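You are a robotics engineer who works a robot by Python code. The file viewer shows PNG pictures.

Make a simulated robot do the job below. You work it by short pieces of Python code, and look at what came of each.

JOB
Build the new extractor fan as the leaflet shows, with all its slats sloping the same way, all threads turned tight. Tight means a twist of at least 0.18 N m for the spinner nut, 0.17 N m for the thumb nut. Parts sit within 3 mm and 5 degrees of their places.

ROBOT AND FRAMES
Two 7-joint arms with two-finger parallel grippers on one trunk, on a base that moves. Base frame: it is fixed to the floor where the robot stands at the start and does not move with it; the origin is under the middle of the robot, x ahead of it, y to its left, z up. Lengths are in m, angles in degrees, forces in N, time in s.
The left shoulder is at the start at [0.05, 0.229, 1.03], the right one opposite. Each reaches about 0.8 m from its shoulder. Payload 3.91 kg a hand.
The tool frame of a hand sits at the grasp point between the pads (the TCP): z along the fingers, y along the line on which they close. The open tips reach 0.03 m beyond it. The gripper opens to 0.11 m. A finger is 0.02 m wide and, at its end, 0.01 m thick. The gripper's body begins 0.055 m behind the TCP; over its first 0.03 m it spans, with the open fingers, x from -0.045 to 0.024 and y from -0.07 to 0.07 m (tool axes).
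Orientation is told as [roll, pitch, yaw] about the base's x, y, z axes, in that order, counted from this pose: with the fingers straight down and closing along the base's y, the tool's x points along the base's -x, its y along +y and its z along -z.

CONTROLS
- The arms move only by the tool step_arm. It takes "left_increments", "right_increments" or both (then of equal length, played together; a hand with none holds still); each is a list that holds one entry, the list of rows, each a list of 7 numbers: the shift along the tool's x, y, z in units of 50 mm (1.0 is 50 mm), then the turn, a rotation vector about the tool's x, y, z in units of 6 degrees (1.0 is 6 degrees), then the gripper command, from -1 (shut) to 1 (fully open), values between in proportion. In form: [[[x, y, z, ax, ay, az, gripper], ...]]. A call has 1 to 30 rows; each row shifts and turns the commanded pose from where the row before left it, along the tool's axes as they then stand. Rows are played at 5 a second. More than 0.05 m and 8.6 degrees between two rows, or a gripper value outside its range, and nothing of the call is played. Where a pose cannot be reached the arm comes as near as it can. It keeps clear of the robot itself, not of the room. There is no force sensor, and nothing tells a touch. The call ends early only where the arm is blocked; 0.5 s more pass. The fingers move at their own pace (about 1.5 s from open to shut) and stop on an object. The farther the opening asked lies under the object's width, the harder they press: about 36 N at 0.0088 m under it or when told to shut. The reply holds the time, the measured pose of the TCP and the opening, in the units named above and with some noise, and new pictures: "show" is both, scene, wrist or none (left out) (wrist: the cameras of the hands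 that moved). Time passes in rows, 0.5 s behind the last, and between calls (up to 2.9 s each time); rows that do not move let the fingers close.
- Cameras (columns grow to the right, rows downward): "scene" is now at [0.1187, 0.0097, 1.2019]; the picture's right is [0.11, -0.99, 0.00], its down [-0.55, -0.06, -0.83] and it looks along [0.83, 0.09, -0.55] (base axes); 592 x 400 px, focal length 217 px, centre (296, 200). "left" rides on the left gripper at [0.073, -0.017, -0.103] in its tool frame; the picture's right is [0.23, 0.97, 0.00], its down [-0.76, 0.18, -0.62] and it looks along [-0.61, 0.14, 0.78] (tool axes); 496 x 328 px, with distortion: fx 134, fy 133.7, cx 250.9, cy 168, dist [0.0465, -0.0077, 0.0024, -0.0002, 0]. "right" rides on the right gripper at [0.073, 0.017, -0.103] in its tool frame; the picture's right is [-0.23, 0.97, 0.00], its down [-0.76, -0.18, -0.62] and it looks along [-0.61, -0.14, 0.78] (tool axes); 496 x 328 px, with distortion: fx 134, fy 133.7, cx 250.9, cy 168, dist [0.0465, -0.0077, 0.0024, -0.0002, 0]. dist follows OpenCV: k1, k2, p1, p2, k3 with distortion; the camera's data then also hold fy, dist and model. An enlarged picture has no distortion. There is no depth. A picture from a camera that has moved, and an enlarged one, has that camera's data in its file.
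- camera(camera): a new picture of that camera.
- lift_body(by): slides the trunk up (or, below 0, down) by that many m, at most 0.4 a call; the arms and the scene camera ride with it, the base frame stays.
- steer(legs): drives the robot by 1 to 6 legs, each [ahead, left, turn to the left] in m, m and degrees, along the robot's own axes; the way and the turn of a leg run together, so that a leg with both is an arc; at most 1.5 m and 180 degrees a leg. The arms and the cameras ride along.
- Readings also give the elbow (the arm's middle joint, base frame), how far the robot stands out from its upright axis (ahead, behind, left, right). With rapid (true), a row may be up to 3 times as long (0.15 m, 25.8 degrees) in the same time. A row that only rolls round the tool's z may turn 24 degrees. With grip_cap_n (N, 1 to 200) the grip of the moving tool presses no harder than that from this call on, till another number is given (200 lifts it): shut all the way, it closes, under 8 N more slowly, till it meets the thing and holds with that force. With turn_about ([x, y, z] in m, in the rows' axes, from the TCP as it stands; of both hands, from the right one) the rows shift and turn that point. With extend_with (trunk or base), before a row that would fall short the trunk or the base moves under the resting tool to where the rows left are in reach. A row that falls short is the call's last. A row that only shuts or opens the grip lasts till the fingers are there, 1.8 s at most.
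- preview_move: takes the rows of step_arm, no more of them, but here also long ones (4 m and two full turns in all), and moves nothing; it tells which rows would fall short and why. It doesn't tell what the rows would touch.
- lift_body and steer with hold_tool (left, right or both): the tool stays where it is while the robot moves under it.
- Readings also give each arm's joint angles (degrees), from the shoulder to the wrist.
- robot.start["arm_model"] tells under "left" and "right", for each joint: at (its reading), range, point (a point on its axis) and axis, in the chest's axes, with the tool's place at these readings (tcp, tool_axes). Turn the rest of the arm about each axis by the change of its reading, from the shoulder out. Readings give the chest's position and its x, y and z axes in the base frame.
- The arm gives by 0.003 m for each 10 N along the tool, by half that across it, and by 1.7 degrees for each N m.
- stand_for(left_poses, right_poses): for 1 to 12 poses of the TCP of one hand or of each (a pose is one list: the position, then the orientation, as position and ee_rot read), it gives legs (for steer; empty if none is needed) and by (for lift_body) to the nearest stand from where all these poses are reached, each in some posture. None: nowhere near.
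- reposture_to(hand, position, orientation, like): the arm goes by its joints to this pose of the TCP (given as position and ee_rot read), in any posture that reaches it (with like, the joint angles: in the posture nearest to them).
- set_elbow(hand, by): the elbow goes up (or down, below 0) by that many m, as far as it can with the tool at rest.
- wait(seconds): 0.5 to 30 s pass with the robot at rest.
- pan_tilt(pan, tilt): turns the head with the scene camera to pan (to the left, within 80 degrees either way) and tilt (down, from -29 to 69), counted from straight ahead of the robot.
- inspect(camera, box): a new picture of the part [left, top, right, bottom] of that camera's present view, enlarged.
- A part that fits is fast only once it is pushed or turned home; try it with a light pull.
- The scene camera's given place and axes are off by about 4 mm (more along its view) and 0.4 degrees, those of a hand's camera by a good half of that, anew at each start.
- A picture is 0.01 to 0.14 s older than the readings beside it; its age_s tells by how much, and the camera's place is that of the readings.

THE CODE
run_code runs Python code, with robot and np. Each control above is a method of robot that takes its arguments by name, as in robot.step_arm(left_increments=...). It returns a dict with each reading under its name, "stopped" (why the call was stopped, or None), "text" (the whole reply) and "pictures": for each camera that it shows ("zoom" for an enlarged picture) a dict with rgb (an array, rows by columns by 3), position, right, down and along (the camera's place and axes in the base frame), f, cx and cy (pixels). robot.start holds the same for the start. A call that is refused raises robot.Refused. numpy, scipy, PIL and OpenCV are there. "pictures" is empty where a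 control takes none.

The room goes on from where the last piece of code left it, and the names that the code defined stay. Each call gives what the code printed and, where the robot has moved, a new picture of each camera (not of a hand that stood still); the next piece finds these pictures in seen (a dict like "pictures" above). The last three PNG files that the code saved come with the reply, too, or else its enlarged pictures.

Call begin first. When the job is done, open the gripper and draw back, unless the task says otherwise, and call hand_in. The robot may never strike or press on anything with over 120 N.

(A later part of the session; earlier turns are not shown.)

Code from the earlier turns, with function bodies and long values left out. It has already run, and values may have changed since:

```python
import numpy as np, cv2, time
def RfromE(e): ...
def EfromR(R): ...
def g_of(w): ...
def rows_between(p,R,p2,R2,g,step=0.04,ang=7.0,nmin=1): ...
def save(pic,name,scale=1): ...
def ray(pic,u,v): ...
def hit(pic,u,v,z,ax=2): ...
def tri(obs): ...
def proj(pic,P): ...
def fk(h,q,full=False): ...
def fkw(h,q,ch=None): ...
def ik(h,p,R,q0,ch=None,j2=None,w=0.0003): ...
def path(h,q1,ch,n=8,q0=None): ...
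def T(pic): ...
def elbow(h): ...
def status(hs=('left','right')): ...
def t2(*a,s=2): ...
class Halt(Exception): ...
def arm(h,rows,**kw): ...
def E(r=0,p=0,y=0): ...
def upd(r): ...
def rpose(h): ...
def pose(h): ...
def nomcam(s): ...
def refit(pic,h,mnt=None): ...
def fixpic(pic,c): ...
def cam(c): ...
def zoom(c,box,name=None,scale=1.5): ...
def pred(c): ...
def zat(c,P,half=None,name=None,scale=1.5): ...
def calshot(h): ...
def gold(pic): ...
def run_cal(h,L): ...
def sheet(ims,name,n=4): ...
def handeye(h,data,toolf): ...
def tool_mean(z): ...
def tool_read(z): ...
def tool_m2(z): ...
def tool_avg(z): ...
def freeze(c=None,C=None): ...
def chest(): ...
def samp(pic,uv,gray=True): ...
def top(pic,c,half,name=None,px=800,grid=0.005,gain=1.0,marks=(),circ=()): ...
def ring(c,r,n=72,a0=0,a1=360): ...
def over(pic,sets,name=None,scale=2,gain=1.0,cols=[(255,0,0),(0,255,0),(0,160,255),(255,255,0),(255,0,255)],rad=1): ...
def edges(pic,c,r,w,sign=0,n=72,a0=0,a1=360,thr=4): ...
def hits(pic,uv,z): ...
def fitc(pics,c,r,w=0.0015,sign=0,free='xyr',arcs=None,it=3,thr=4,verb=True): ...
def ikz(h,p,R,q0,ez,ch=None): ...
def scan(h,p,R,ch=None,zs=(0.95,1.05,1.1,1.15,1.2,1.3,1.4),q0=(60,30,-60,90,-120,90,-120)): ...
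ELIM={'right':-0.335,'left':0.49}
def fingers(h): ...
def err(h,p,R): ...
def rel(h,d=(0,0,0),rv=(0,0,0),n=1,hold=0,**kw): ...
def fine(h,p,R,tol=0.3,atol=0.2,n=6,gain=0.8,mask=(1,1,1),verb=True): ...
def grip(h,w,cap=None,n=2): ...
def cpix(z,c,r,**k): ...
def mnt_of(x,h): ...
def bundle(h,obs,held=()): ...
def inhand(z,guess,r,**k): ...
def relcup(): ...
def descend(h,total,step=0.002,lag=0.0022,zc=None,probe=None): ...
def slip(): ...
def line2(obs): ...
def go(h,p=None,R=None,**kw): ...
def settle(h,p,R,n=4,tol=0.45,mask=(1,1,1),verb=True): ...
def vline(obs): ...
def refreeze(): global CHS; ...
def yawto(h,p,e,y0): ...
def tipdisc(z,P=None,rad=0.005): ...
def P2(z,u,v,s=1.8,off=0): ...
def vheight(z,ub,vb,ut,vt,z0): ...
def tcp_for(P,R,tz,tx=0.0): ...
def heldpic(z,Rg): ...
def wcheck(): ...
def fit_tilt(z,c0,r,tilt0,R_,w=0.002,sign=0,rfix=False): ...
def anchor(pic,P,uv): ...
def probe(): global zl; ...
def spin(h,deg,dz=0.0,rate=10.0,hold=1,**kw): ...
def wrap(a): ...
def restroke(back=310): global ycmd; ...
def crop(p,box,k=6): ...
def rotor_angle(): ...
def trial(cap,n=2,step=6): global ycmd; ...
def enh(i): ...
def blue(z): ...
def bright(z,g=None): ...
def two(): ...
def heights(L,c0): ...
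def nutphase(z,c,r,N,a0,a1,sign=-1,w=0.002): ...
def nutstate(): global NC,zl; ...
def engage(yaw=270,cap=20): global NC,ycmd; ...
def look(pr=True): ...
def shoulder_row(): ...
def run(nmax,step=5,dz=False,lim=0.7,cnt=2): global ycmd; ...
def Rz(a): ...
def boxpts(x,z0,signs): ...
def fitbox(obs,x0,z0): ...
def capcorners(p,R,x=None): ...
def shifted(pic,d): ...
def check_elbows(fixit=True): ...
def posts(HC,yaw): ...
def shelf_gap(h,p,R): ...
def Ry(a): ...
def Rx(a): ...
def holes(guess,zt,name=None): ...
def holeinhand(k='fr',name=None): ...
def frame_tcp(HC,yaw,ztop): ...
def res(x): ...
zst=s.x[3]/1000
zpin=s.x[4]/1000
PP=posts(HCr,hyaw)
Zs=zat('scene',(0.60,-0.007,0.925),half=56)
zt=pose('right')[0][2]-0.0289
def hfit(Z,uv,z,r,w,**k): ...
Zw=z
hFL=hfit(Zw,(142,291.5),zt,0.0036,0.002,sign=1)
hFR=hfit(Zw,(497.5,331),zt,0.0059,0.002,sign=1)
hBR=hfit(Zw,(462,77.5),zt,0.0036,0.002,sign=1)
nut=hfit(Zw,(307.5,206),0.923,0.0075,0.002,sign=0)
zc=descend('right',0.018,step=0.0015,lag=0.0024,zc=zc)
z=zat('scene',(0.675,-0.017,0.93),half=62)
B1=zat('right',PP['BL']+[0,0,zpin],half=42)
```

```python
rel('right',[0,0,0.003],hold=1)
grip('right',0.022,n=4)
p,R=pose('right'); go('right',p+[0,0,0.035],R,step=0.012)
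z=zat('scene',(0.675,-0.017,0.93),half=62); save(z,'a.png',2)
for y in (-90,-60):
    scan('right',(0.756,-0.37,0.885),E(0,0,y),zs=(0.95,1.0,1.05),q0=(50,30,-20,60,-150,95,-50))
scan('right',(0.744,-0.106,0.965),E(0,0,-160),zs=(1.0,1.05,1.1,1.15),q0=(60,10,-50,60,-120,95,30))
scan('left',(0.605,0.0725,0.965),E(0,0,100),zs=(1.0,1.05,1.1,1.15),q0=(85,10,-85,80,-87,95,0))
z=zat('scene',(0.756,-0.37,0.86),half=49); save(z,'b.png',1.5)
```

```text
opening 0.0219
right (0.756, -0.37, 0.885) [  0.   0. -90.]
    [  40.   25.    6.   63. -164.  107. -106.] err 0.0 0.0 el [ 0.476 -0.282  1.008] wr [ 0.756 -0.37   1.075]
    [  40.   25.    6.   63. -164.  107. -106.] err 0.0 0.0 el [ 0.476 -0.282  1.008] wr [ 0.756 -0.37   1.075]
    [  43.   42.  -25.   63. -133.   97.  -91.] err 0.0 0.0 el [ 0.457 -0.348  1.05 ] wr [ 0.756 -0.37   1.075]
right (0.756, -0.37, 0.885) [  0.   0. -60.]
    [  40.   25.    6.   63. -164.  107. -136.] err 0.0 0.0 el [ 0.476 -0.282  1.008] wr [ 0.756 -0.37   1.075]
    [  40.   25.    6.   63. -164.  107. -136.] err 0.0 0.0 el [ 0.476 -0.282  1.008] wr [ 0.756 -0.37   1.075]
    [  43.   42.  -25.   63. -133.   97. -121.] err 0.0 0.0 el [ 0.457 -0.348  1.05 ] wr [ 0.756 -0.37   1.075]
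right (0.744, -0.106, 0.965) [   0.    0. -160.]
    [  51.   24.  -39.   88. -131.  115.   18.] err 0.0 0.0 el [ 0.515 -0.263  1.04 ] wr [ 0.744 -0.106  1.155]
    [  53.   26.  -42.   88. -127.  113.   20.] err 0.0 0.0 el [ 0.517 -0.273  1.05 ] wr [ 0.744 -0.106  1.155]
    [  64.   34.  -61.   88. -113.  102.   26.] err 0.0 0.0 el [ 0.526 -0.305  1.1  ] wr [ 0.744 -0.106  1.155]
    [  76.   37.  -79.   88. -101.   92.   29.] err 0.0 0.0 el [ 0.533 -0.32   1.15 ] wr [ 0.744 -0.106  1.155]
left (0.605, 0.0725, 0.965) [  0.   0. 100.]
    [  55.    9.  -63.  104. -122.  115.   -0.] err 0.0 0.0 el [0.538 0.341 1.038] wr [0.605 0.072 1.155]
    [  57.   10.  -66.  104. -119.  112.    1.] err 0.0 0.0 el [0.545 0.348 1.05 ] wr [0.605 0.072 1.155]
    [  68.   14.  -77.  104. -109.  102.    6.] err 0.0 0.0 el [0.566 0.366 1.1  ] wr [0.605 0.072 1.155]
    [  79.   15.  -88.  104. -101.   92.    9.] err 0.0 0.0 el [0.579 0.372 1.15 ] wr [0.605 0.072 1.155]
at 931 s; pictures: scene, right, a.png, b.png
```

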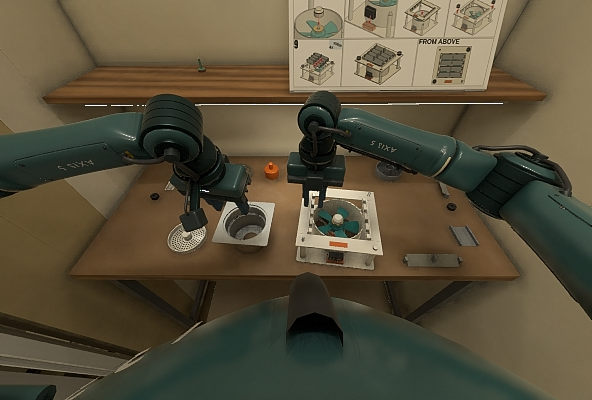

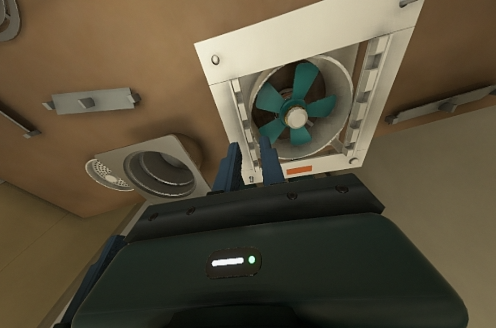

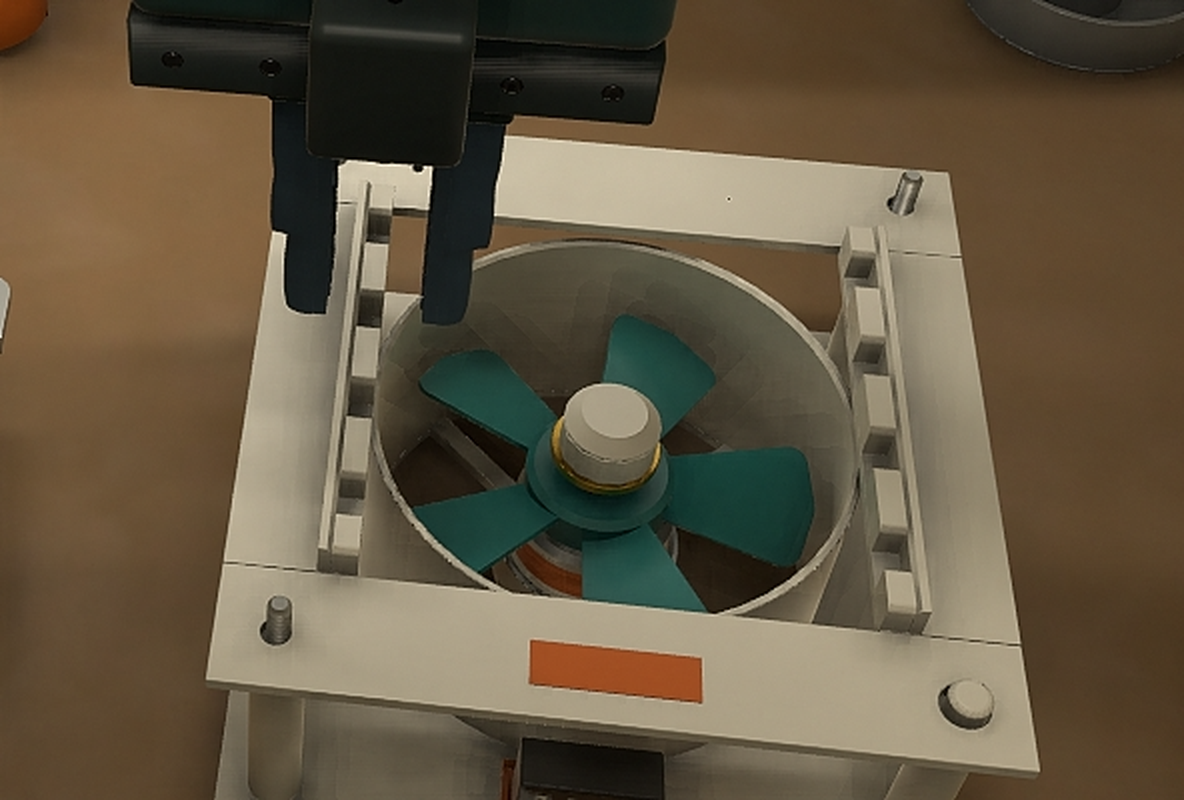

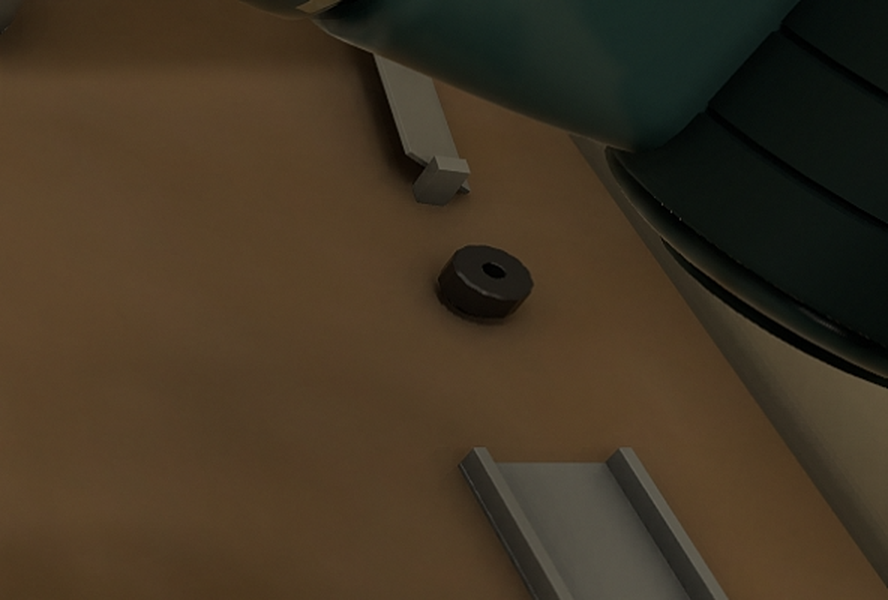

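```python
for P in ((0.745,-0.15,0.985),(0.756,-0.22,0.95),(0.756,-0.30,0.925),(0.756,-0.37,0.915)):
    scan('right',P,E(0,0,-90),zs=(0.95,1.05,1.1),q0=(50,30,-20,60,-150,95,-50))
print(shelf_gap('right',(0.756,-0.3,0.96),E(0,0,-90)))
```

```text
right (0.745, -0.15, 0.985) [  0.   0. -90.]
    [  53.   31.  -38.   89. -125.  115.  -55.] err 0.0 0.0 el [ 0.509 -0.296  1.059] wr [ 0.745 -0.15   1.175]
    [  53.   31.  -38.   89. -125.  115.  -55.] err 0.0 0.0 el [ 0.509 -0.296  1.059] wr [ 0.745 -0.15   1.175]
    [  62.   38.  -54.   89. -113.  106.  -50.] err 0.0 0.0 el [ 0.512 -0.325  1.1  ] wr [ 0.745 -0.15   1.175]
right (0.756, -0.22, 0.95) [  0.   0. -90.]
    [  45.   29.  -23.   82. -139.  115.  -72.] err 0.0 0.0 el [ 0.487 -0.292  1.027] wr [ 0.756 -0.22   1.14 ]
    [  48.   35.  -33.   82. -129.  110.  -67.] err 0.0 0.0 el [ 0.486 -0.318  1.05 ] wr [ 0.756 -0.22   1.14 ]
    [  59.   44.  -55.   82. -113.   99.  -60.] err 0.0 0.0 el [ 0.489 -0.352  1.1  ] wr [ 0.756 -0.22   1.14 ]
right (0.756, -0.3, 0.925) [  0.   0. -90.]
    [  40.   25.   -3.   75. -157.  115.  -93.] err 0.0 0.0 el [ 0.477 -0.275  1.005] wr [ 0.756 -0.3    1.115]
    [  45.   40.  -28.   75. -130.  105.  -79.] err 0.0 0.0 el [ 0.465 -0.341  1.05 ] wr [ 0.756 -0.3    1.115]
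    [  56.   50.  -52.   75. -113.   94.  -72.] err 0.0 0.0 el [ 0.465 -0.373  1.1  ] wr [ 0.756 -0.3    1.115]
right (0.756, -0.37, 0.915) [  0.   0. -90.]
    [  42.   26.    6.   66. -164.  111. -106.] err 0.0 0.0 el [ 0.482 -0.285  1.016] wr [ 0.756 -0.37   1.105]
    [  44.   41.  -19.   66. -136.  103.  -92.] err 0.0 0.0 el [ 0.462 -0.344  1.05 ] wr [ 0.756 -0.37   1.105]
    [  54.   51.  -47.   66. -115.   93.  -85.] err 0.0 0.0 el [ 0.456 -0.38   1.1  ] wr [ 0.756 -0.37   1.105]
0.009999999999999946
at 931 s; pictures: none, as the robot has not moved
```

```python
ELIM['right']=-0.32
go('right',(0.74,-0.12,0.995),E(0,0,-95),w=0.045,step=0.025,ang=7); status(('right',))
go('right',(0.752,-0.19,0.975),E(0,0,-90),step=0.02,chunk=2); status(('right',))
go('right',(0.756,-0.24,0.935),E(0,0,-90),step=0.02,chunk=2); status(('right',))
go('right',(0.756,-0.32,0.925),E(0,0,-90),step=0.02,chunk=2); status(('right',))
N1=zat('right',(0.756,-0.37,0.865),half=42); save(N1,'a.png',2)
go('right',(0.756,-0.368,0.915),E(0,0,-90),step=0.02,chunk=1); status(('right',))
N2=zat('right',(0.756,-0.37,0.865),half=42); save(N2,'b.png',2)
```

```text
right [ 0.7402 -0.1184  0.9959] [ -0.    0.1 -95.4] open 0.0453 J [56.5, 29.3, -42.9, 89.8, -122.1, 115.1, -43.6] el [ 0.52  -0.287  1.065]
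chest [0.2311 0.0815 1.2086] hd 8.3 out [0.567, 0.295, 0.503, 0.443] t 937.6
right [ 0.7529 -0.1914  0.9743] [ -0.1   0.2 -89.9] open 0.0453 J [49.8, 31.7, -31.6, 85.2, -130.2, 115.2, -63.7] el [ 0.497 -0.303  1.048]
chest [0.2311 0.0815 1.2092] hd 8.3 out [0.578, 0.295, 0.503, 0.455] t 940.8
right [ 0.7548 -0.2405  0.9356] [ -0.   -0.3 -90. ] open 0.0453 J [42.6, 30.5, -21.3, 81.1, -140.1, 113.1, -75.5] el [ 0.48  -0.297  1.02 ]
chest [0.2311 0.0815 1.2091] hd 8.3 out [0.579, 0.295, 0.502, 0.448] t 944.1
right [ 0.756  -0.3203  0.925 ] [  0.3  -0.  -89.9] open 0.0453 J [40.2, 26.4, -2.3, 73.5, -156.4, 114.0, -95.8] el [ 0.476 -0.285  1.009]
chest [0.2311 0.0815 1.2078] hd 8.3 out [0.58, 0.295, 0.502, 0.448] t 948.5
right [ 0.7564 -0.3684  0.9133] [  0.2   0.1 -90. ] open 0.0453 J [41.4, 29.2, 0.4, 65.8, -157.3, 109.5, -102.5] el [ 0.472 -0.298  1.022]
chest [0.2311 0.0815 1.2092] hd 8.3 out [0.581, 0.295, 0.503, 0.495] t 951.1
at 951 s; pictures: scene, right, a.png, b.png
```

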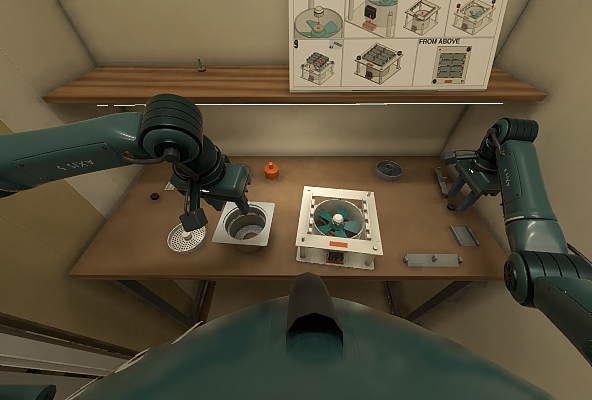

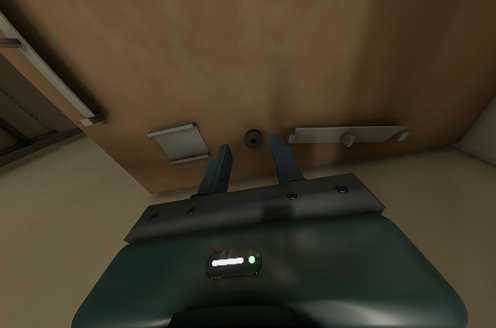

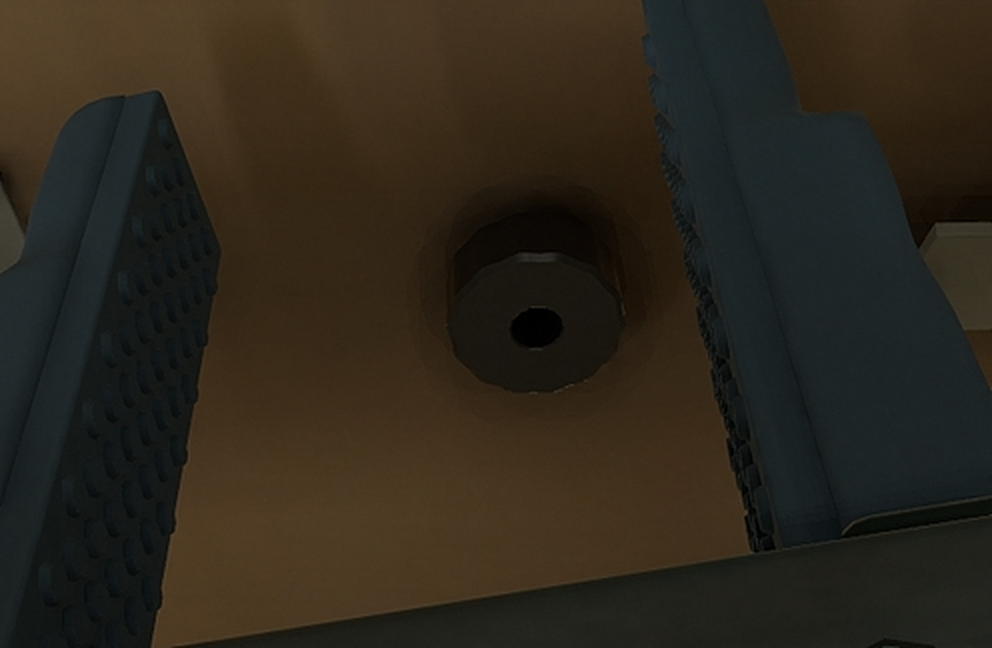

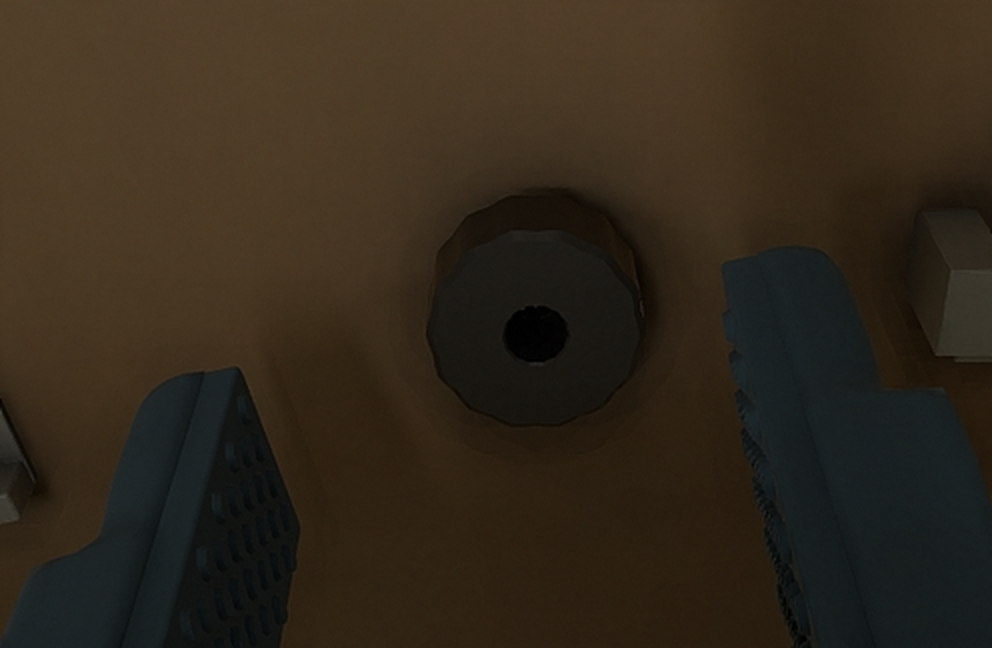

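```python
P,e=tri([(N1,537/2,328/2),(N2,536/2,335/2)]);print(P,e)
cN,rN=fitc([N1,N2],P,0.0034,w=0.0012,sign=1,free='xyzr',thr=2)
for Z in (N1,N2): fitc([Z],cN,0.0034,w=0.0012,sign=1,thr=2)
over(N2,[ring(cN,rN,24),ring(cN-[0,0,0.0005],0.012,56),ring(cN-[0,0,0.010],0.012,56),ring(cN-[0,0,0.012],0.012,56)],'a.png',2,gain=3)
over(N1,[ring(cN,rN,24),ring(cN-[0,0,0.0005],0.012,56),ring(cN-[0,0,0.010],0.012,56),ring(cN-[0,0,0.012],0.012,56)],'b.png',2,gain=3)
top(N2,cN,0.02,'c.png',gain=3,circ=[(*cN[:2],0.012)]);
```

```text
[ 0.7603 -0.3731  0.863 ] [0.5, 0.5]
circle mm [ 759.98 -373.21  862.73    3.45] n [65, 70] mad 0.151
circle mm [ 760.74 -373.17  862.73    3.45] n [72] mad 0.077
circle mm [ 759.78 -373.19  862.73    3.51] n [72] mad 0.051
at 951 s; pictures: a.png, b.png, c.png
```

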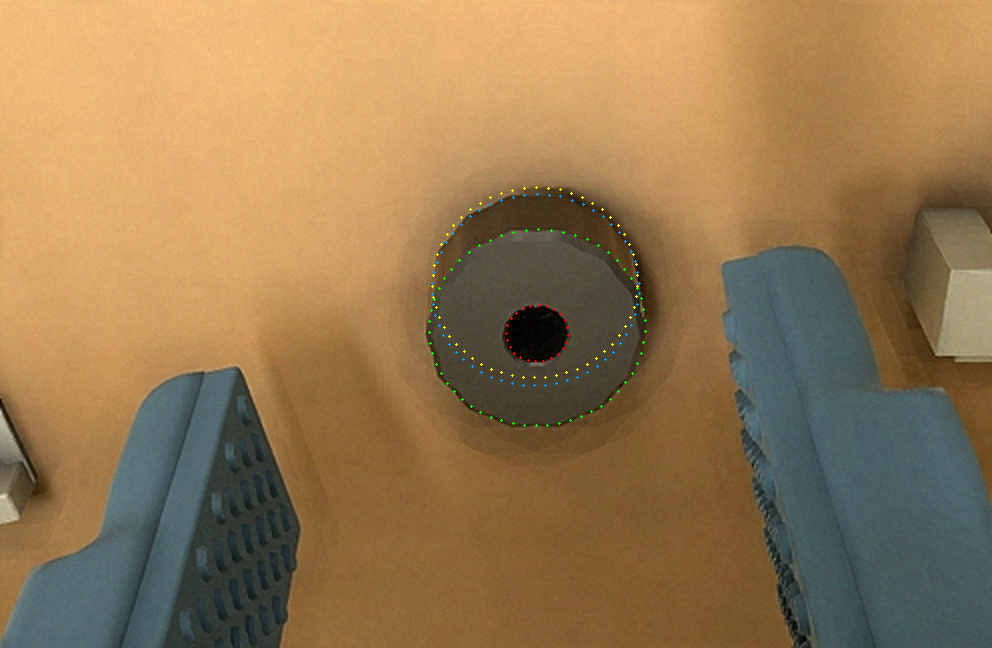

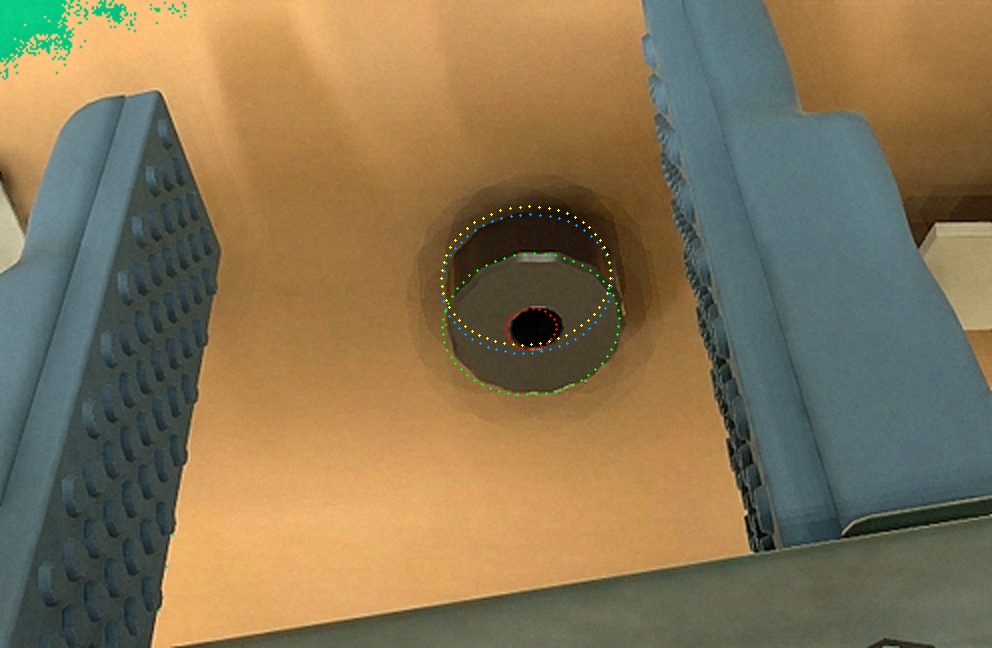

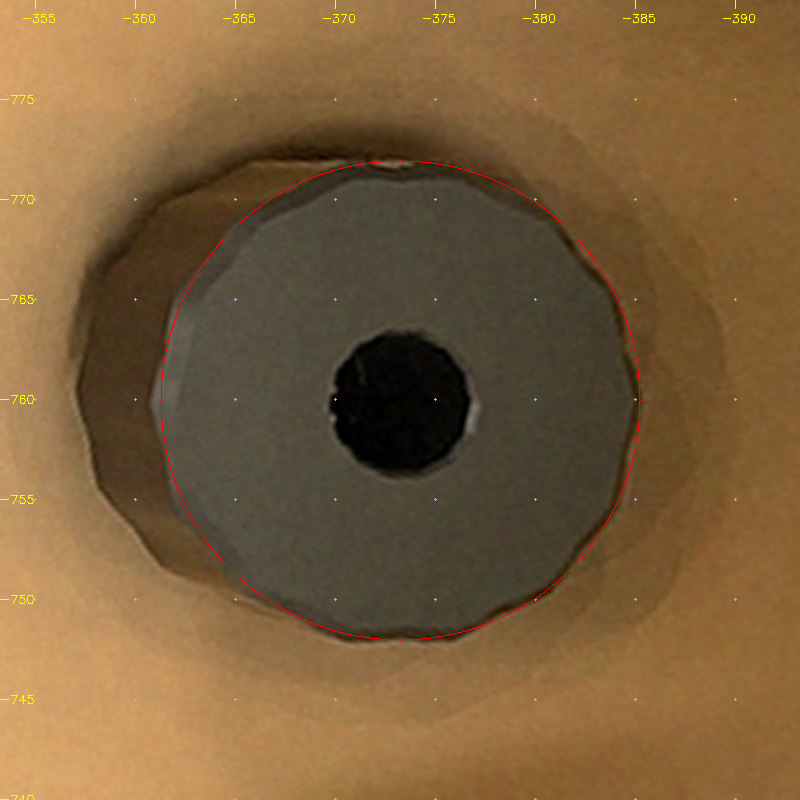

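```python
RN=E(0,0,-90); pN=np.array([0.7598,-0.3732,0.884])
go('right',pN+[0,0,0.012],RN,w=0.034,step=0.01,chunk=2); go('right',pN,RN,step=0.006,chunk=2); settle('right',pN,RN)
N3=zat('right',cN,half=42); c3,_=fitc([N3],cN,0.0035,w=0.0012,sign=1,thr=2)
fitc([N1,N2,N3],cN,0.0034,w=0.0012,sign=1,free='xyzr',thr=2)
print(pose('right')[0]); over(N3,[ring(c3,0.0035,24),ring(c3-[0,0,0.0005],0.012,56),ring(c3-[0,0,0.010],0.012,56),ring(c3-[0,0,0.012],0.012,56)],'a.png',2,gain=3)
z=zat('scene',(0.76,-0.37,0.865),half=49); save(z,'b.png',1.5); status(('right',))
```

```text
settle 3 [ 0.81 -0.71 -0.77] [-0.22 -0.16 -0.13]
circle mm [ 759.64 -373.93  862.73    3.56] n [72] mad 0.074
circle mm [ 760.23 -370.95  867.41    3.41] n [46, 72, 70] mad 0.159
[ 0.759  -0.3725  0.8848]
right [ 0.759  -0.3725  0.8848] [ -0.2   0.2 -89.9] open 0.034 J [42.1, 36.6, -14.6, 61.1, -142.4, 100.7, -96.5] el [ 0.463 -0.328  1.033]
chest [0.2311 0.0815 1.2095] hd 8.3 out [0.584, 0.295, 0.503, 0.5] t 956.0
at 956 s; pictures: scene, right, a.png, b.png
```

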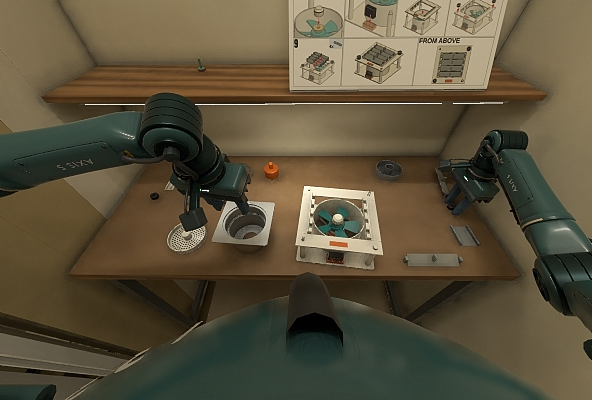

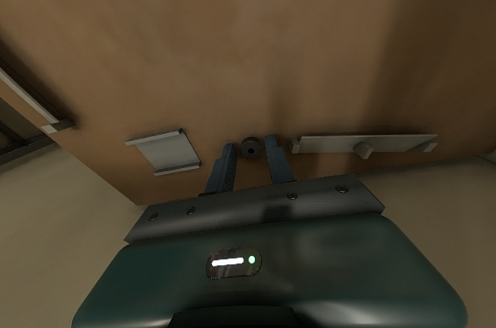

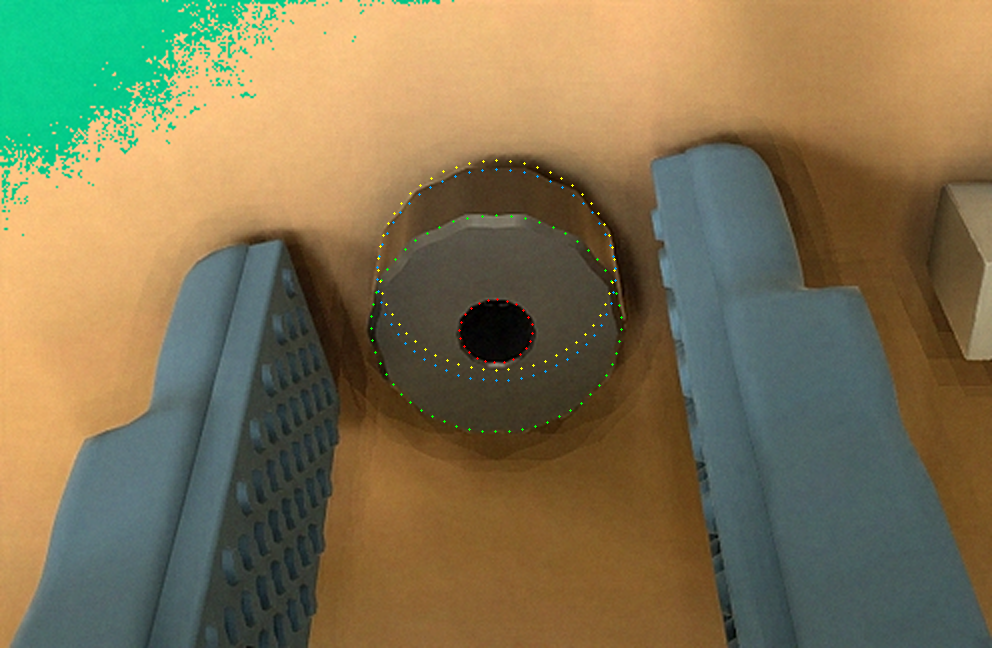

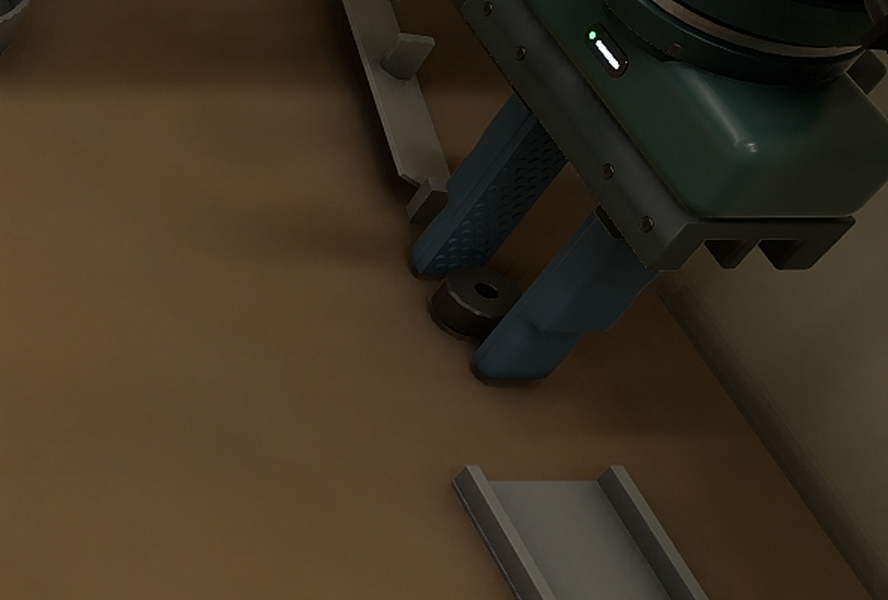

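```python
grip('right',0,cap=12,n=5); grip('right',0,cap=20,n=2)
pNg,RNg=pose('right'); print(pNg,EfromR(RNg))
N4=zat('right',cN,half=42)
go('right',pNg+[0,0.003,0.03],RNg,step=0.01,chunk=2)
go('right',(0.756,-0.30,0.93),RNg,step=0.02,chunk=2)
go('right',(0.75,-0.22,0.96),RNg,step=0.02,chunk=2)
go('right',(0.72,-0.17,0.995),RNg,step=0.02,chunk=2); status(('right',))
p,R=pose('right')
N5=zat('right',p+R@[0,0,0.02],half=42); over(N5,[],'a.png',2,gain=1.5)
z=zat('scene',p+R@[0,0,0.02],half=49); save(z,'b.png',1.5)
```

```text
opening 0.0236
opening 0.023
[ 0.7591 -0.3728  0.8844] [ -0.1426   0.2305 -89.9259]
right [ 0.7195 -0.1705  0.996 ] [ -0.    0.5 -89.9] open 0.023 J [51.9, 37.4, -38.1, 95.6, -119.5, 115.4, -52.4] el [ 0.488 -0.329  1.064]
chest [0.2311 0.0815 1.2089] hd 8.3 out [0.544, 0.295, 0.502, 0.482] t 968.3
at 968 s; pictures: scene, right, a.png, b.png
```

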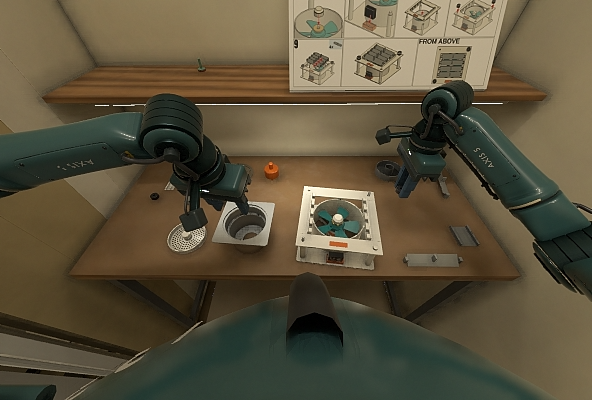

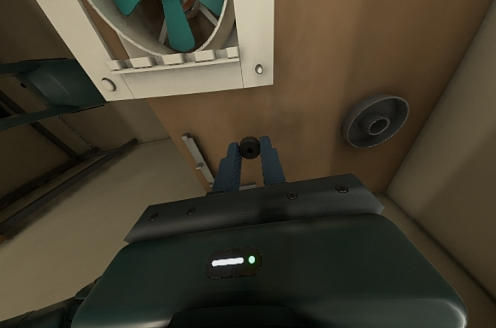

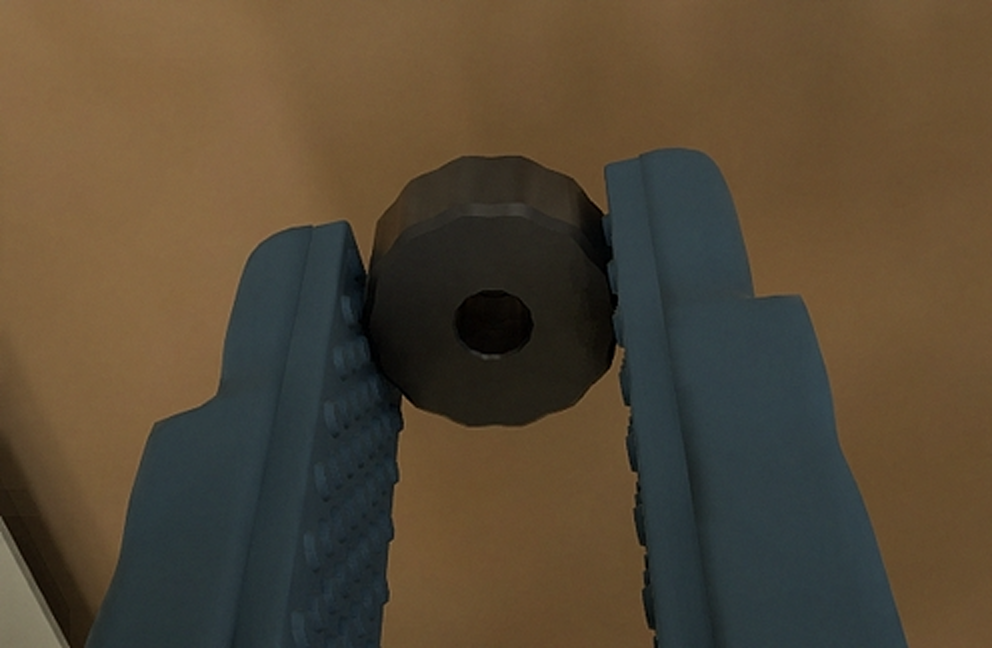

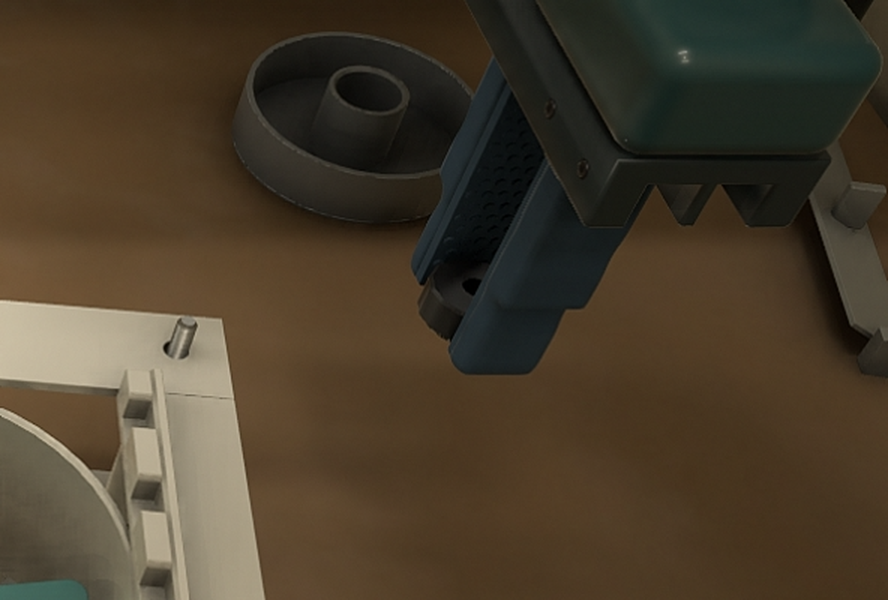

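```python
RH=E(0,-33,-7.3)
go('left',(0.625,0.12,1.01),E(0,-28,-8),w=0.028)
go('left',(0.636,0.056,0.985),RH,step=0.02); status(('left',))
Lr=zat('left',(0.655,0.054,0.93),half=50); 
top(Lr,(0.655,0.054,0.936),0.04,'a.png',px=800,grid=0.005)
go('right',(0.744,-0.125,0.995),E(0,0,-90),step=0.02); status(('right',))
p,R=pose('right')
Ln=zat('left',(p+R@[0,0,0.03]+[0.744,-0.106,0.935])/2,half=42); over(Ln,[],'b.png',2,gain=1.3)
Rs=zat('right',(0.744,-0.106,0.935),half=42); save(Rs,'c.png',2)
```

```text
left [0.6363 0.0564 0.985 ] [  0.3 -33.   -7.5] open 0.0278 J [78.4, 13.9, -92.4, 116.4, -135.3, 93.4, -85.9] el [0.58  0.366 1.146]
chest [0.2311 0.0815 1.2089] hd 8.3 out [0.544, 0.295, 0.339, 0.482] t 972.3
right [ 0.7443 -0.128   0.9959] [ -0.1  -0.1 -89.9] open 0.023 J [62.1, 34.2, -52.1, 88.7, -114.7, 109.2, -47.4] el [ 0.522 -0.307  1.097]
chest [0.2311 0.0815 1.2091] hd 8.3 out [0.569, 0.295, 0.339, 0.465] t 973.3
at 973 s; pictures: scene, right, left, a.png, b.png, c.png
```

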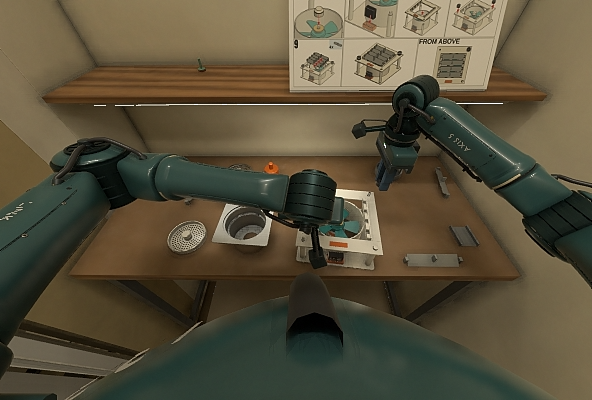

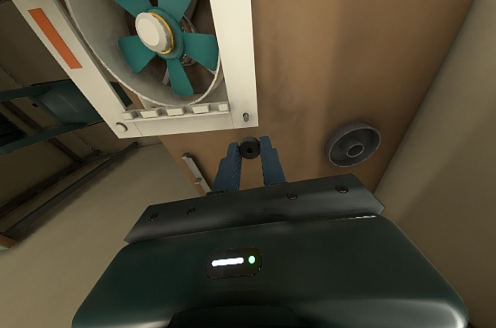

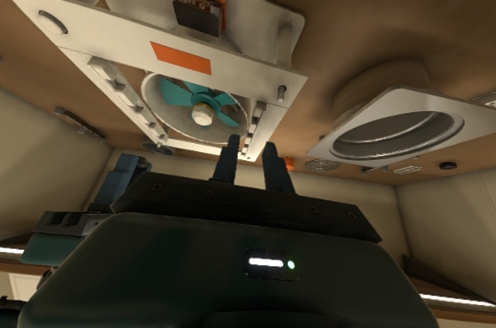

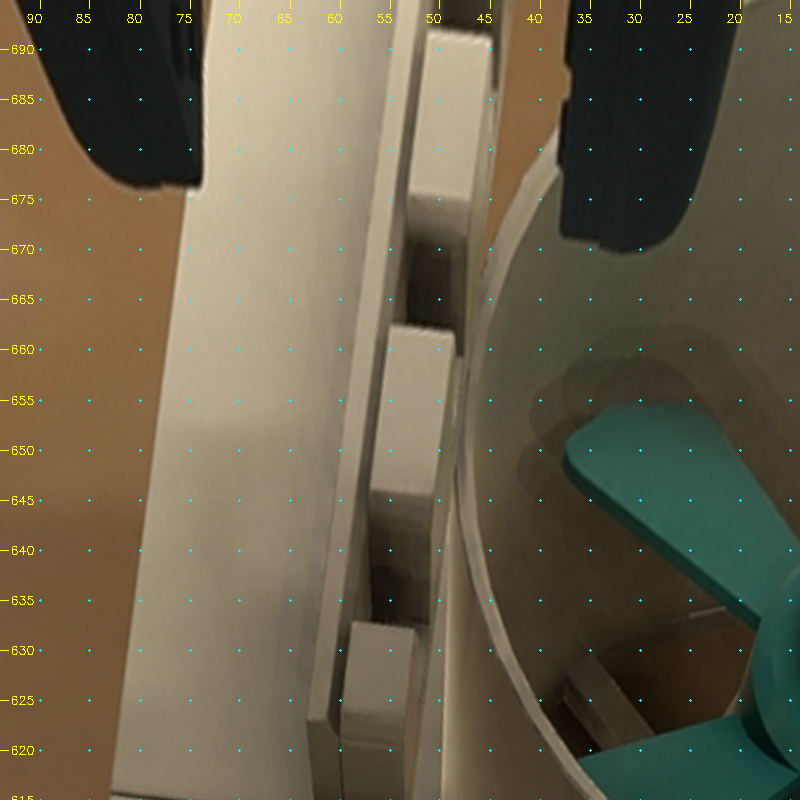

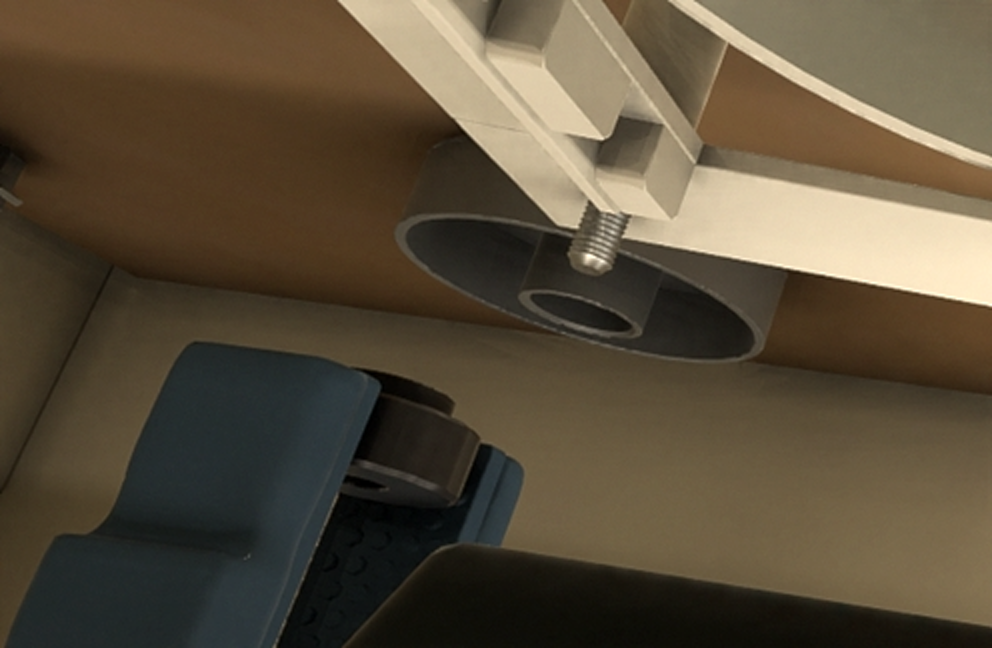

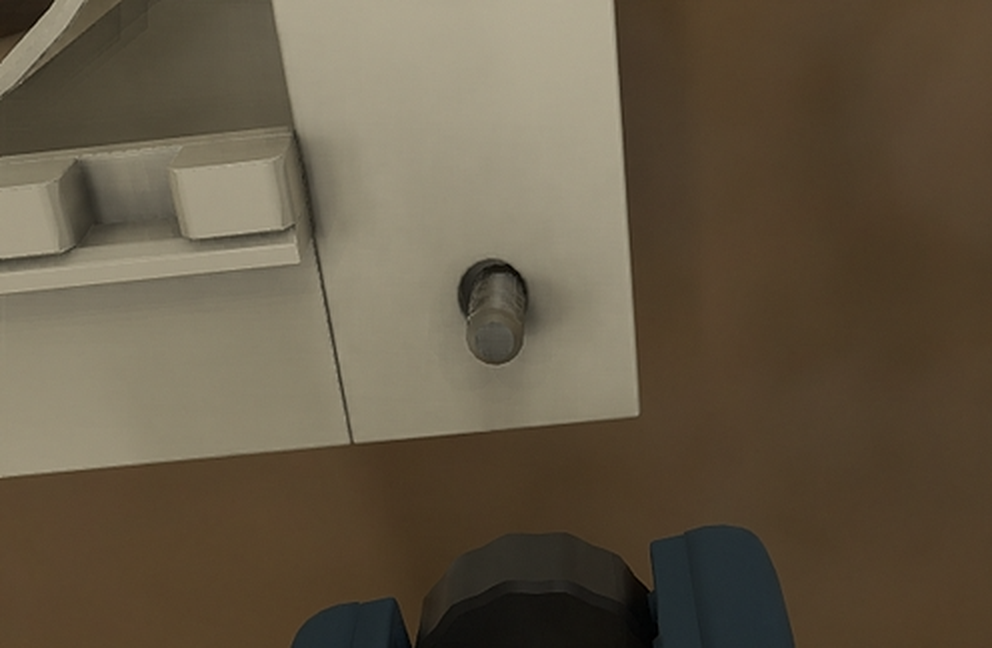

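```python
pH=np.array([0.644,0.0558,0.960])
go('left',pH+[0,0,0.008],RH,w=0.024,step=0.01); go('left',pH,RH,step=0.004); settle('left',pH,RH,n=3)
zcl=descend('left',0.002,step=0.001,lag=0.001)
Lr=zat('left',(0.655,0.054,0.93),half=42); save(Lr,'a.png',2)
top(Lr,(0.655,0.054,0.936),0.03,'b.png',px=700,grid=0.005);
```

```text
settle 2 [-0.15  0.72 -0.08] [-0.12 -0.2   0.05]
cmd 959.1 [644.   54.9 959.2] [  0.1 -32.8  -7.5] lag 0.1 0.0235 
cmd 958.1 [644.2  55.3 958.1] [  0.1 -32.8  -7.4] lag -0.0 0.0235
at 978 s; pictures: scene, left, a.png, b.png
```

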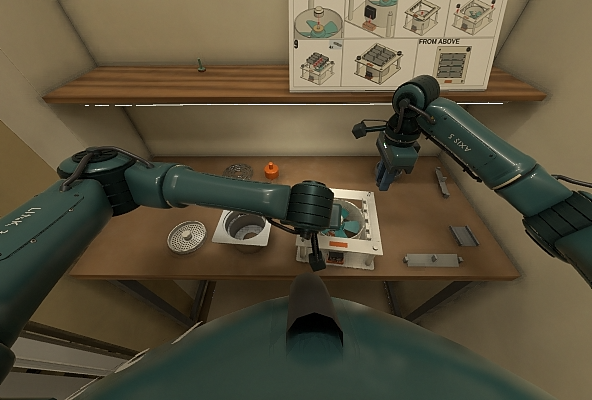

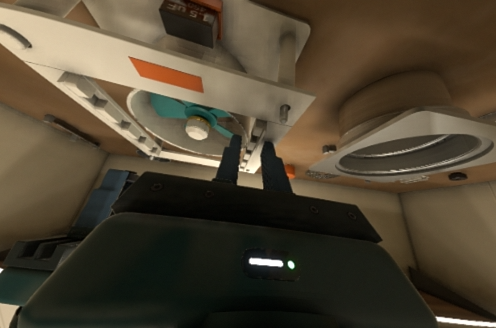

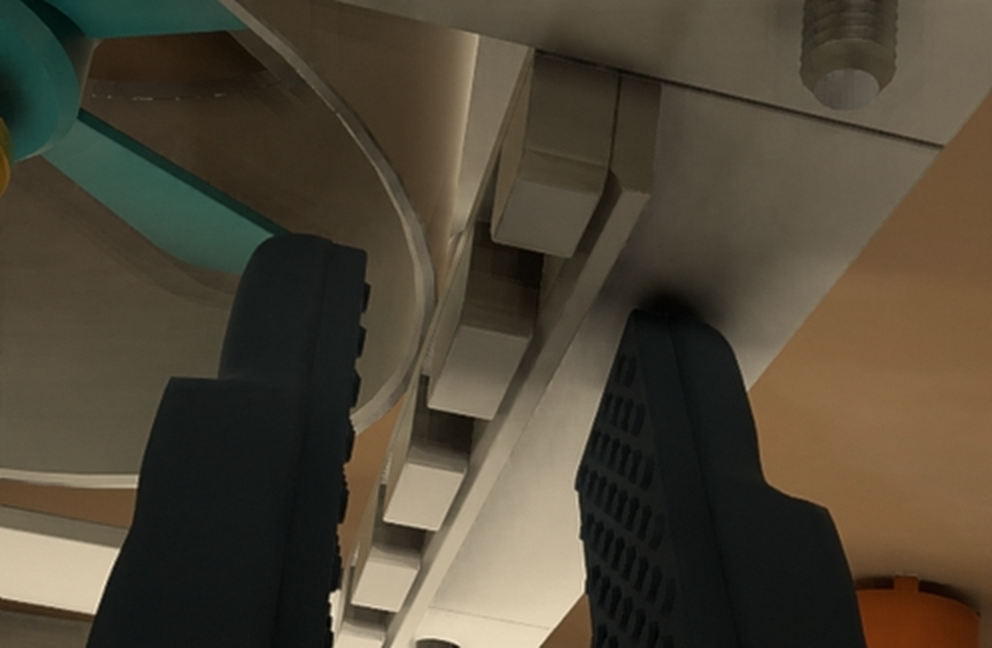

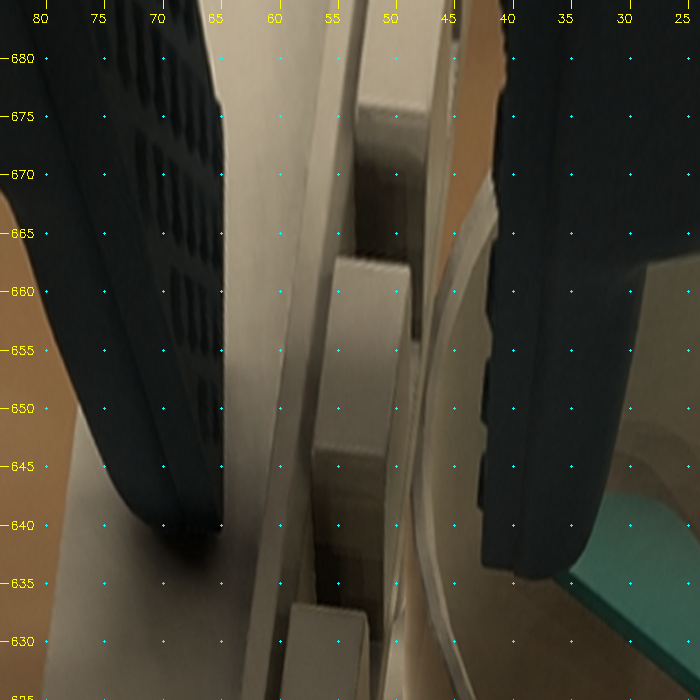

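```python
grip('left',0,cap=10,n=5); grip('left',0,cap=25,n=2); status(('left',))
Rs=zat('right',(0.744,-0.106,0.935),half=42)
cS,_=fitc([Rs],hit(Rs,494/2,343/2,zst),0.002,w=0.0012,sign=0,thr=1.5)
over(Rs,[ring(cS,0.002,20)],'c.png',1.5)
pS=np.r_[cS[:2],0.983]
go('right',pS,E(0,0,-127),step=0.015); settle('right',pS,E(0,0,-127),n=3)
V1=zat('left',cS+[0,0,0.008],half=42); V1p=pose('right'); over(V1,[],'a.png',2,gain=1.3)
spin('right',-90,rate=15); settle('right',pS,E(0,0,-37),n=3); status(('right',))
V2=zat('left',cS+[0,0,0.008],half=42); V2p=pose('right'); over(V2,[],'b.png',2,gain=1.3);
```

```text
opening 0.0093
opening 0.0092
left [0.6439 0.0557 0.9581] [  0.  -33.2  -7.2] open 0.0092 J [76.3, 14.0, -95.3, 113.8, -138.8, 89.9, -85.8] el [0.575 0.368 1.132]
chest [0.2311 0.0815 1.2091] hd 8.3 out [0.569, 0.295, 0.339, 0.465] t 980.4
circle mm [ 744.15 -106.16  941.88    2.2 ] n [71] mad 0.11
settle 2 [-0.83 -0.04  0.34] [-0.05  0.08  0.11]
settle 2 [ 0.35  1.22 -0.21] [-0.05 -0.22  0.03]
right [ 0.7438 -0.1074  0.9832] [ -0.1   0.2 -37. ] open 0.023 J [72.1, 36.4, -69.5, 88.2, -104.6, 99.0, -94.8] el [ 0.531 -0.316  1.133]
chest [0.2311 0.0815 1.2053] hd 8.3 out [0.565, 0.295, 0.339, 0.469] t 987.5
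at 988 s; pictures: scene, right, left, c.png, a.png, b.png
```

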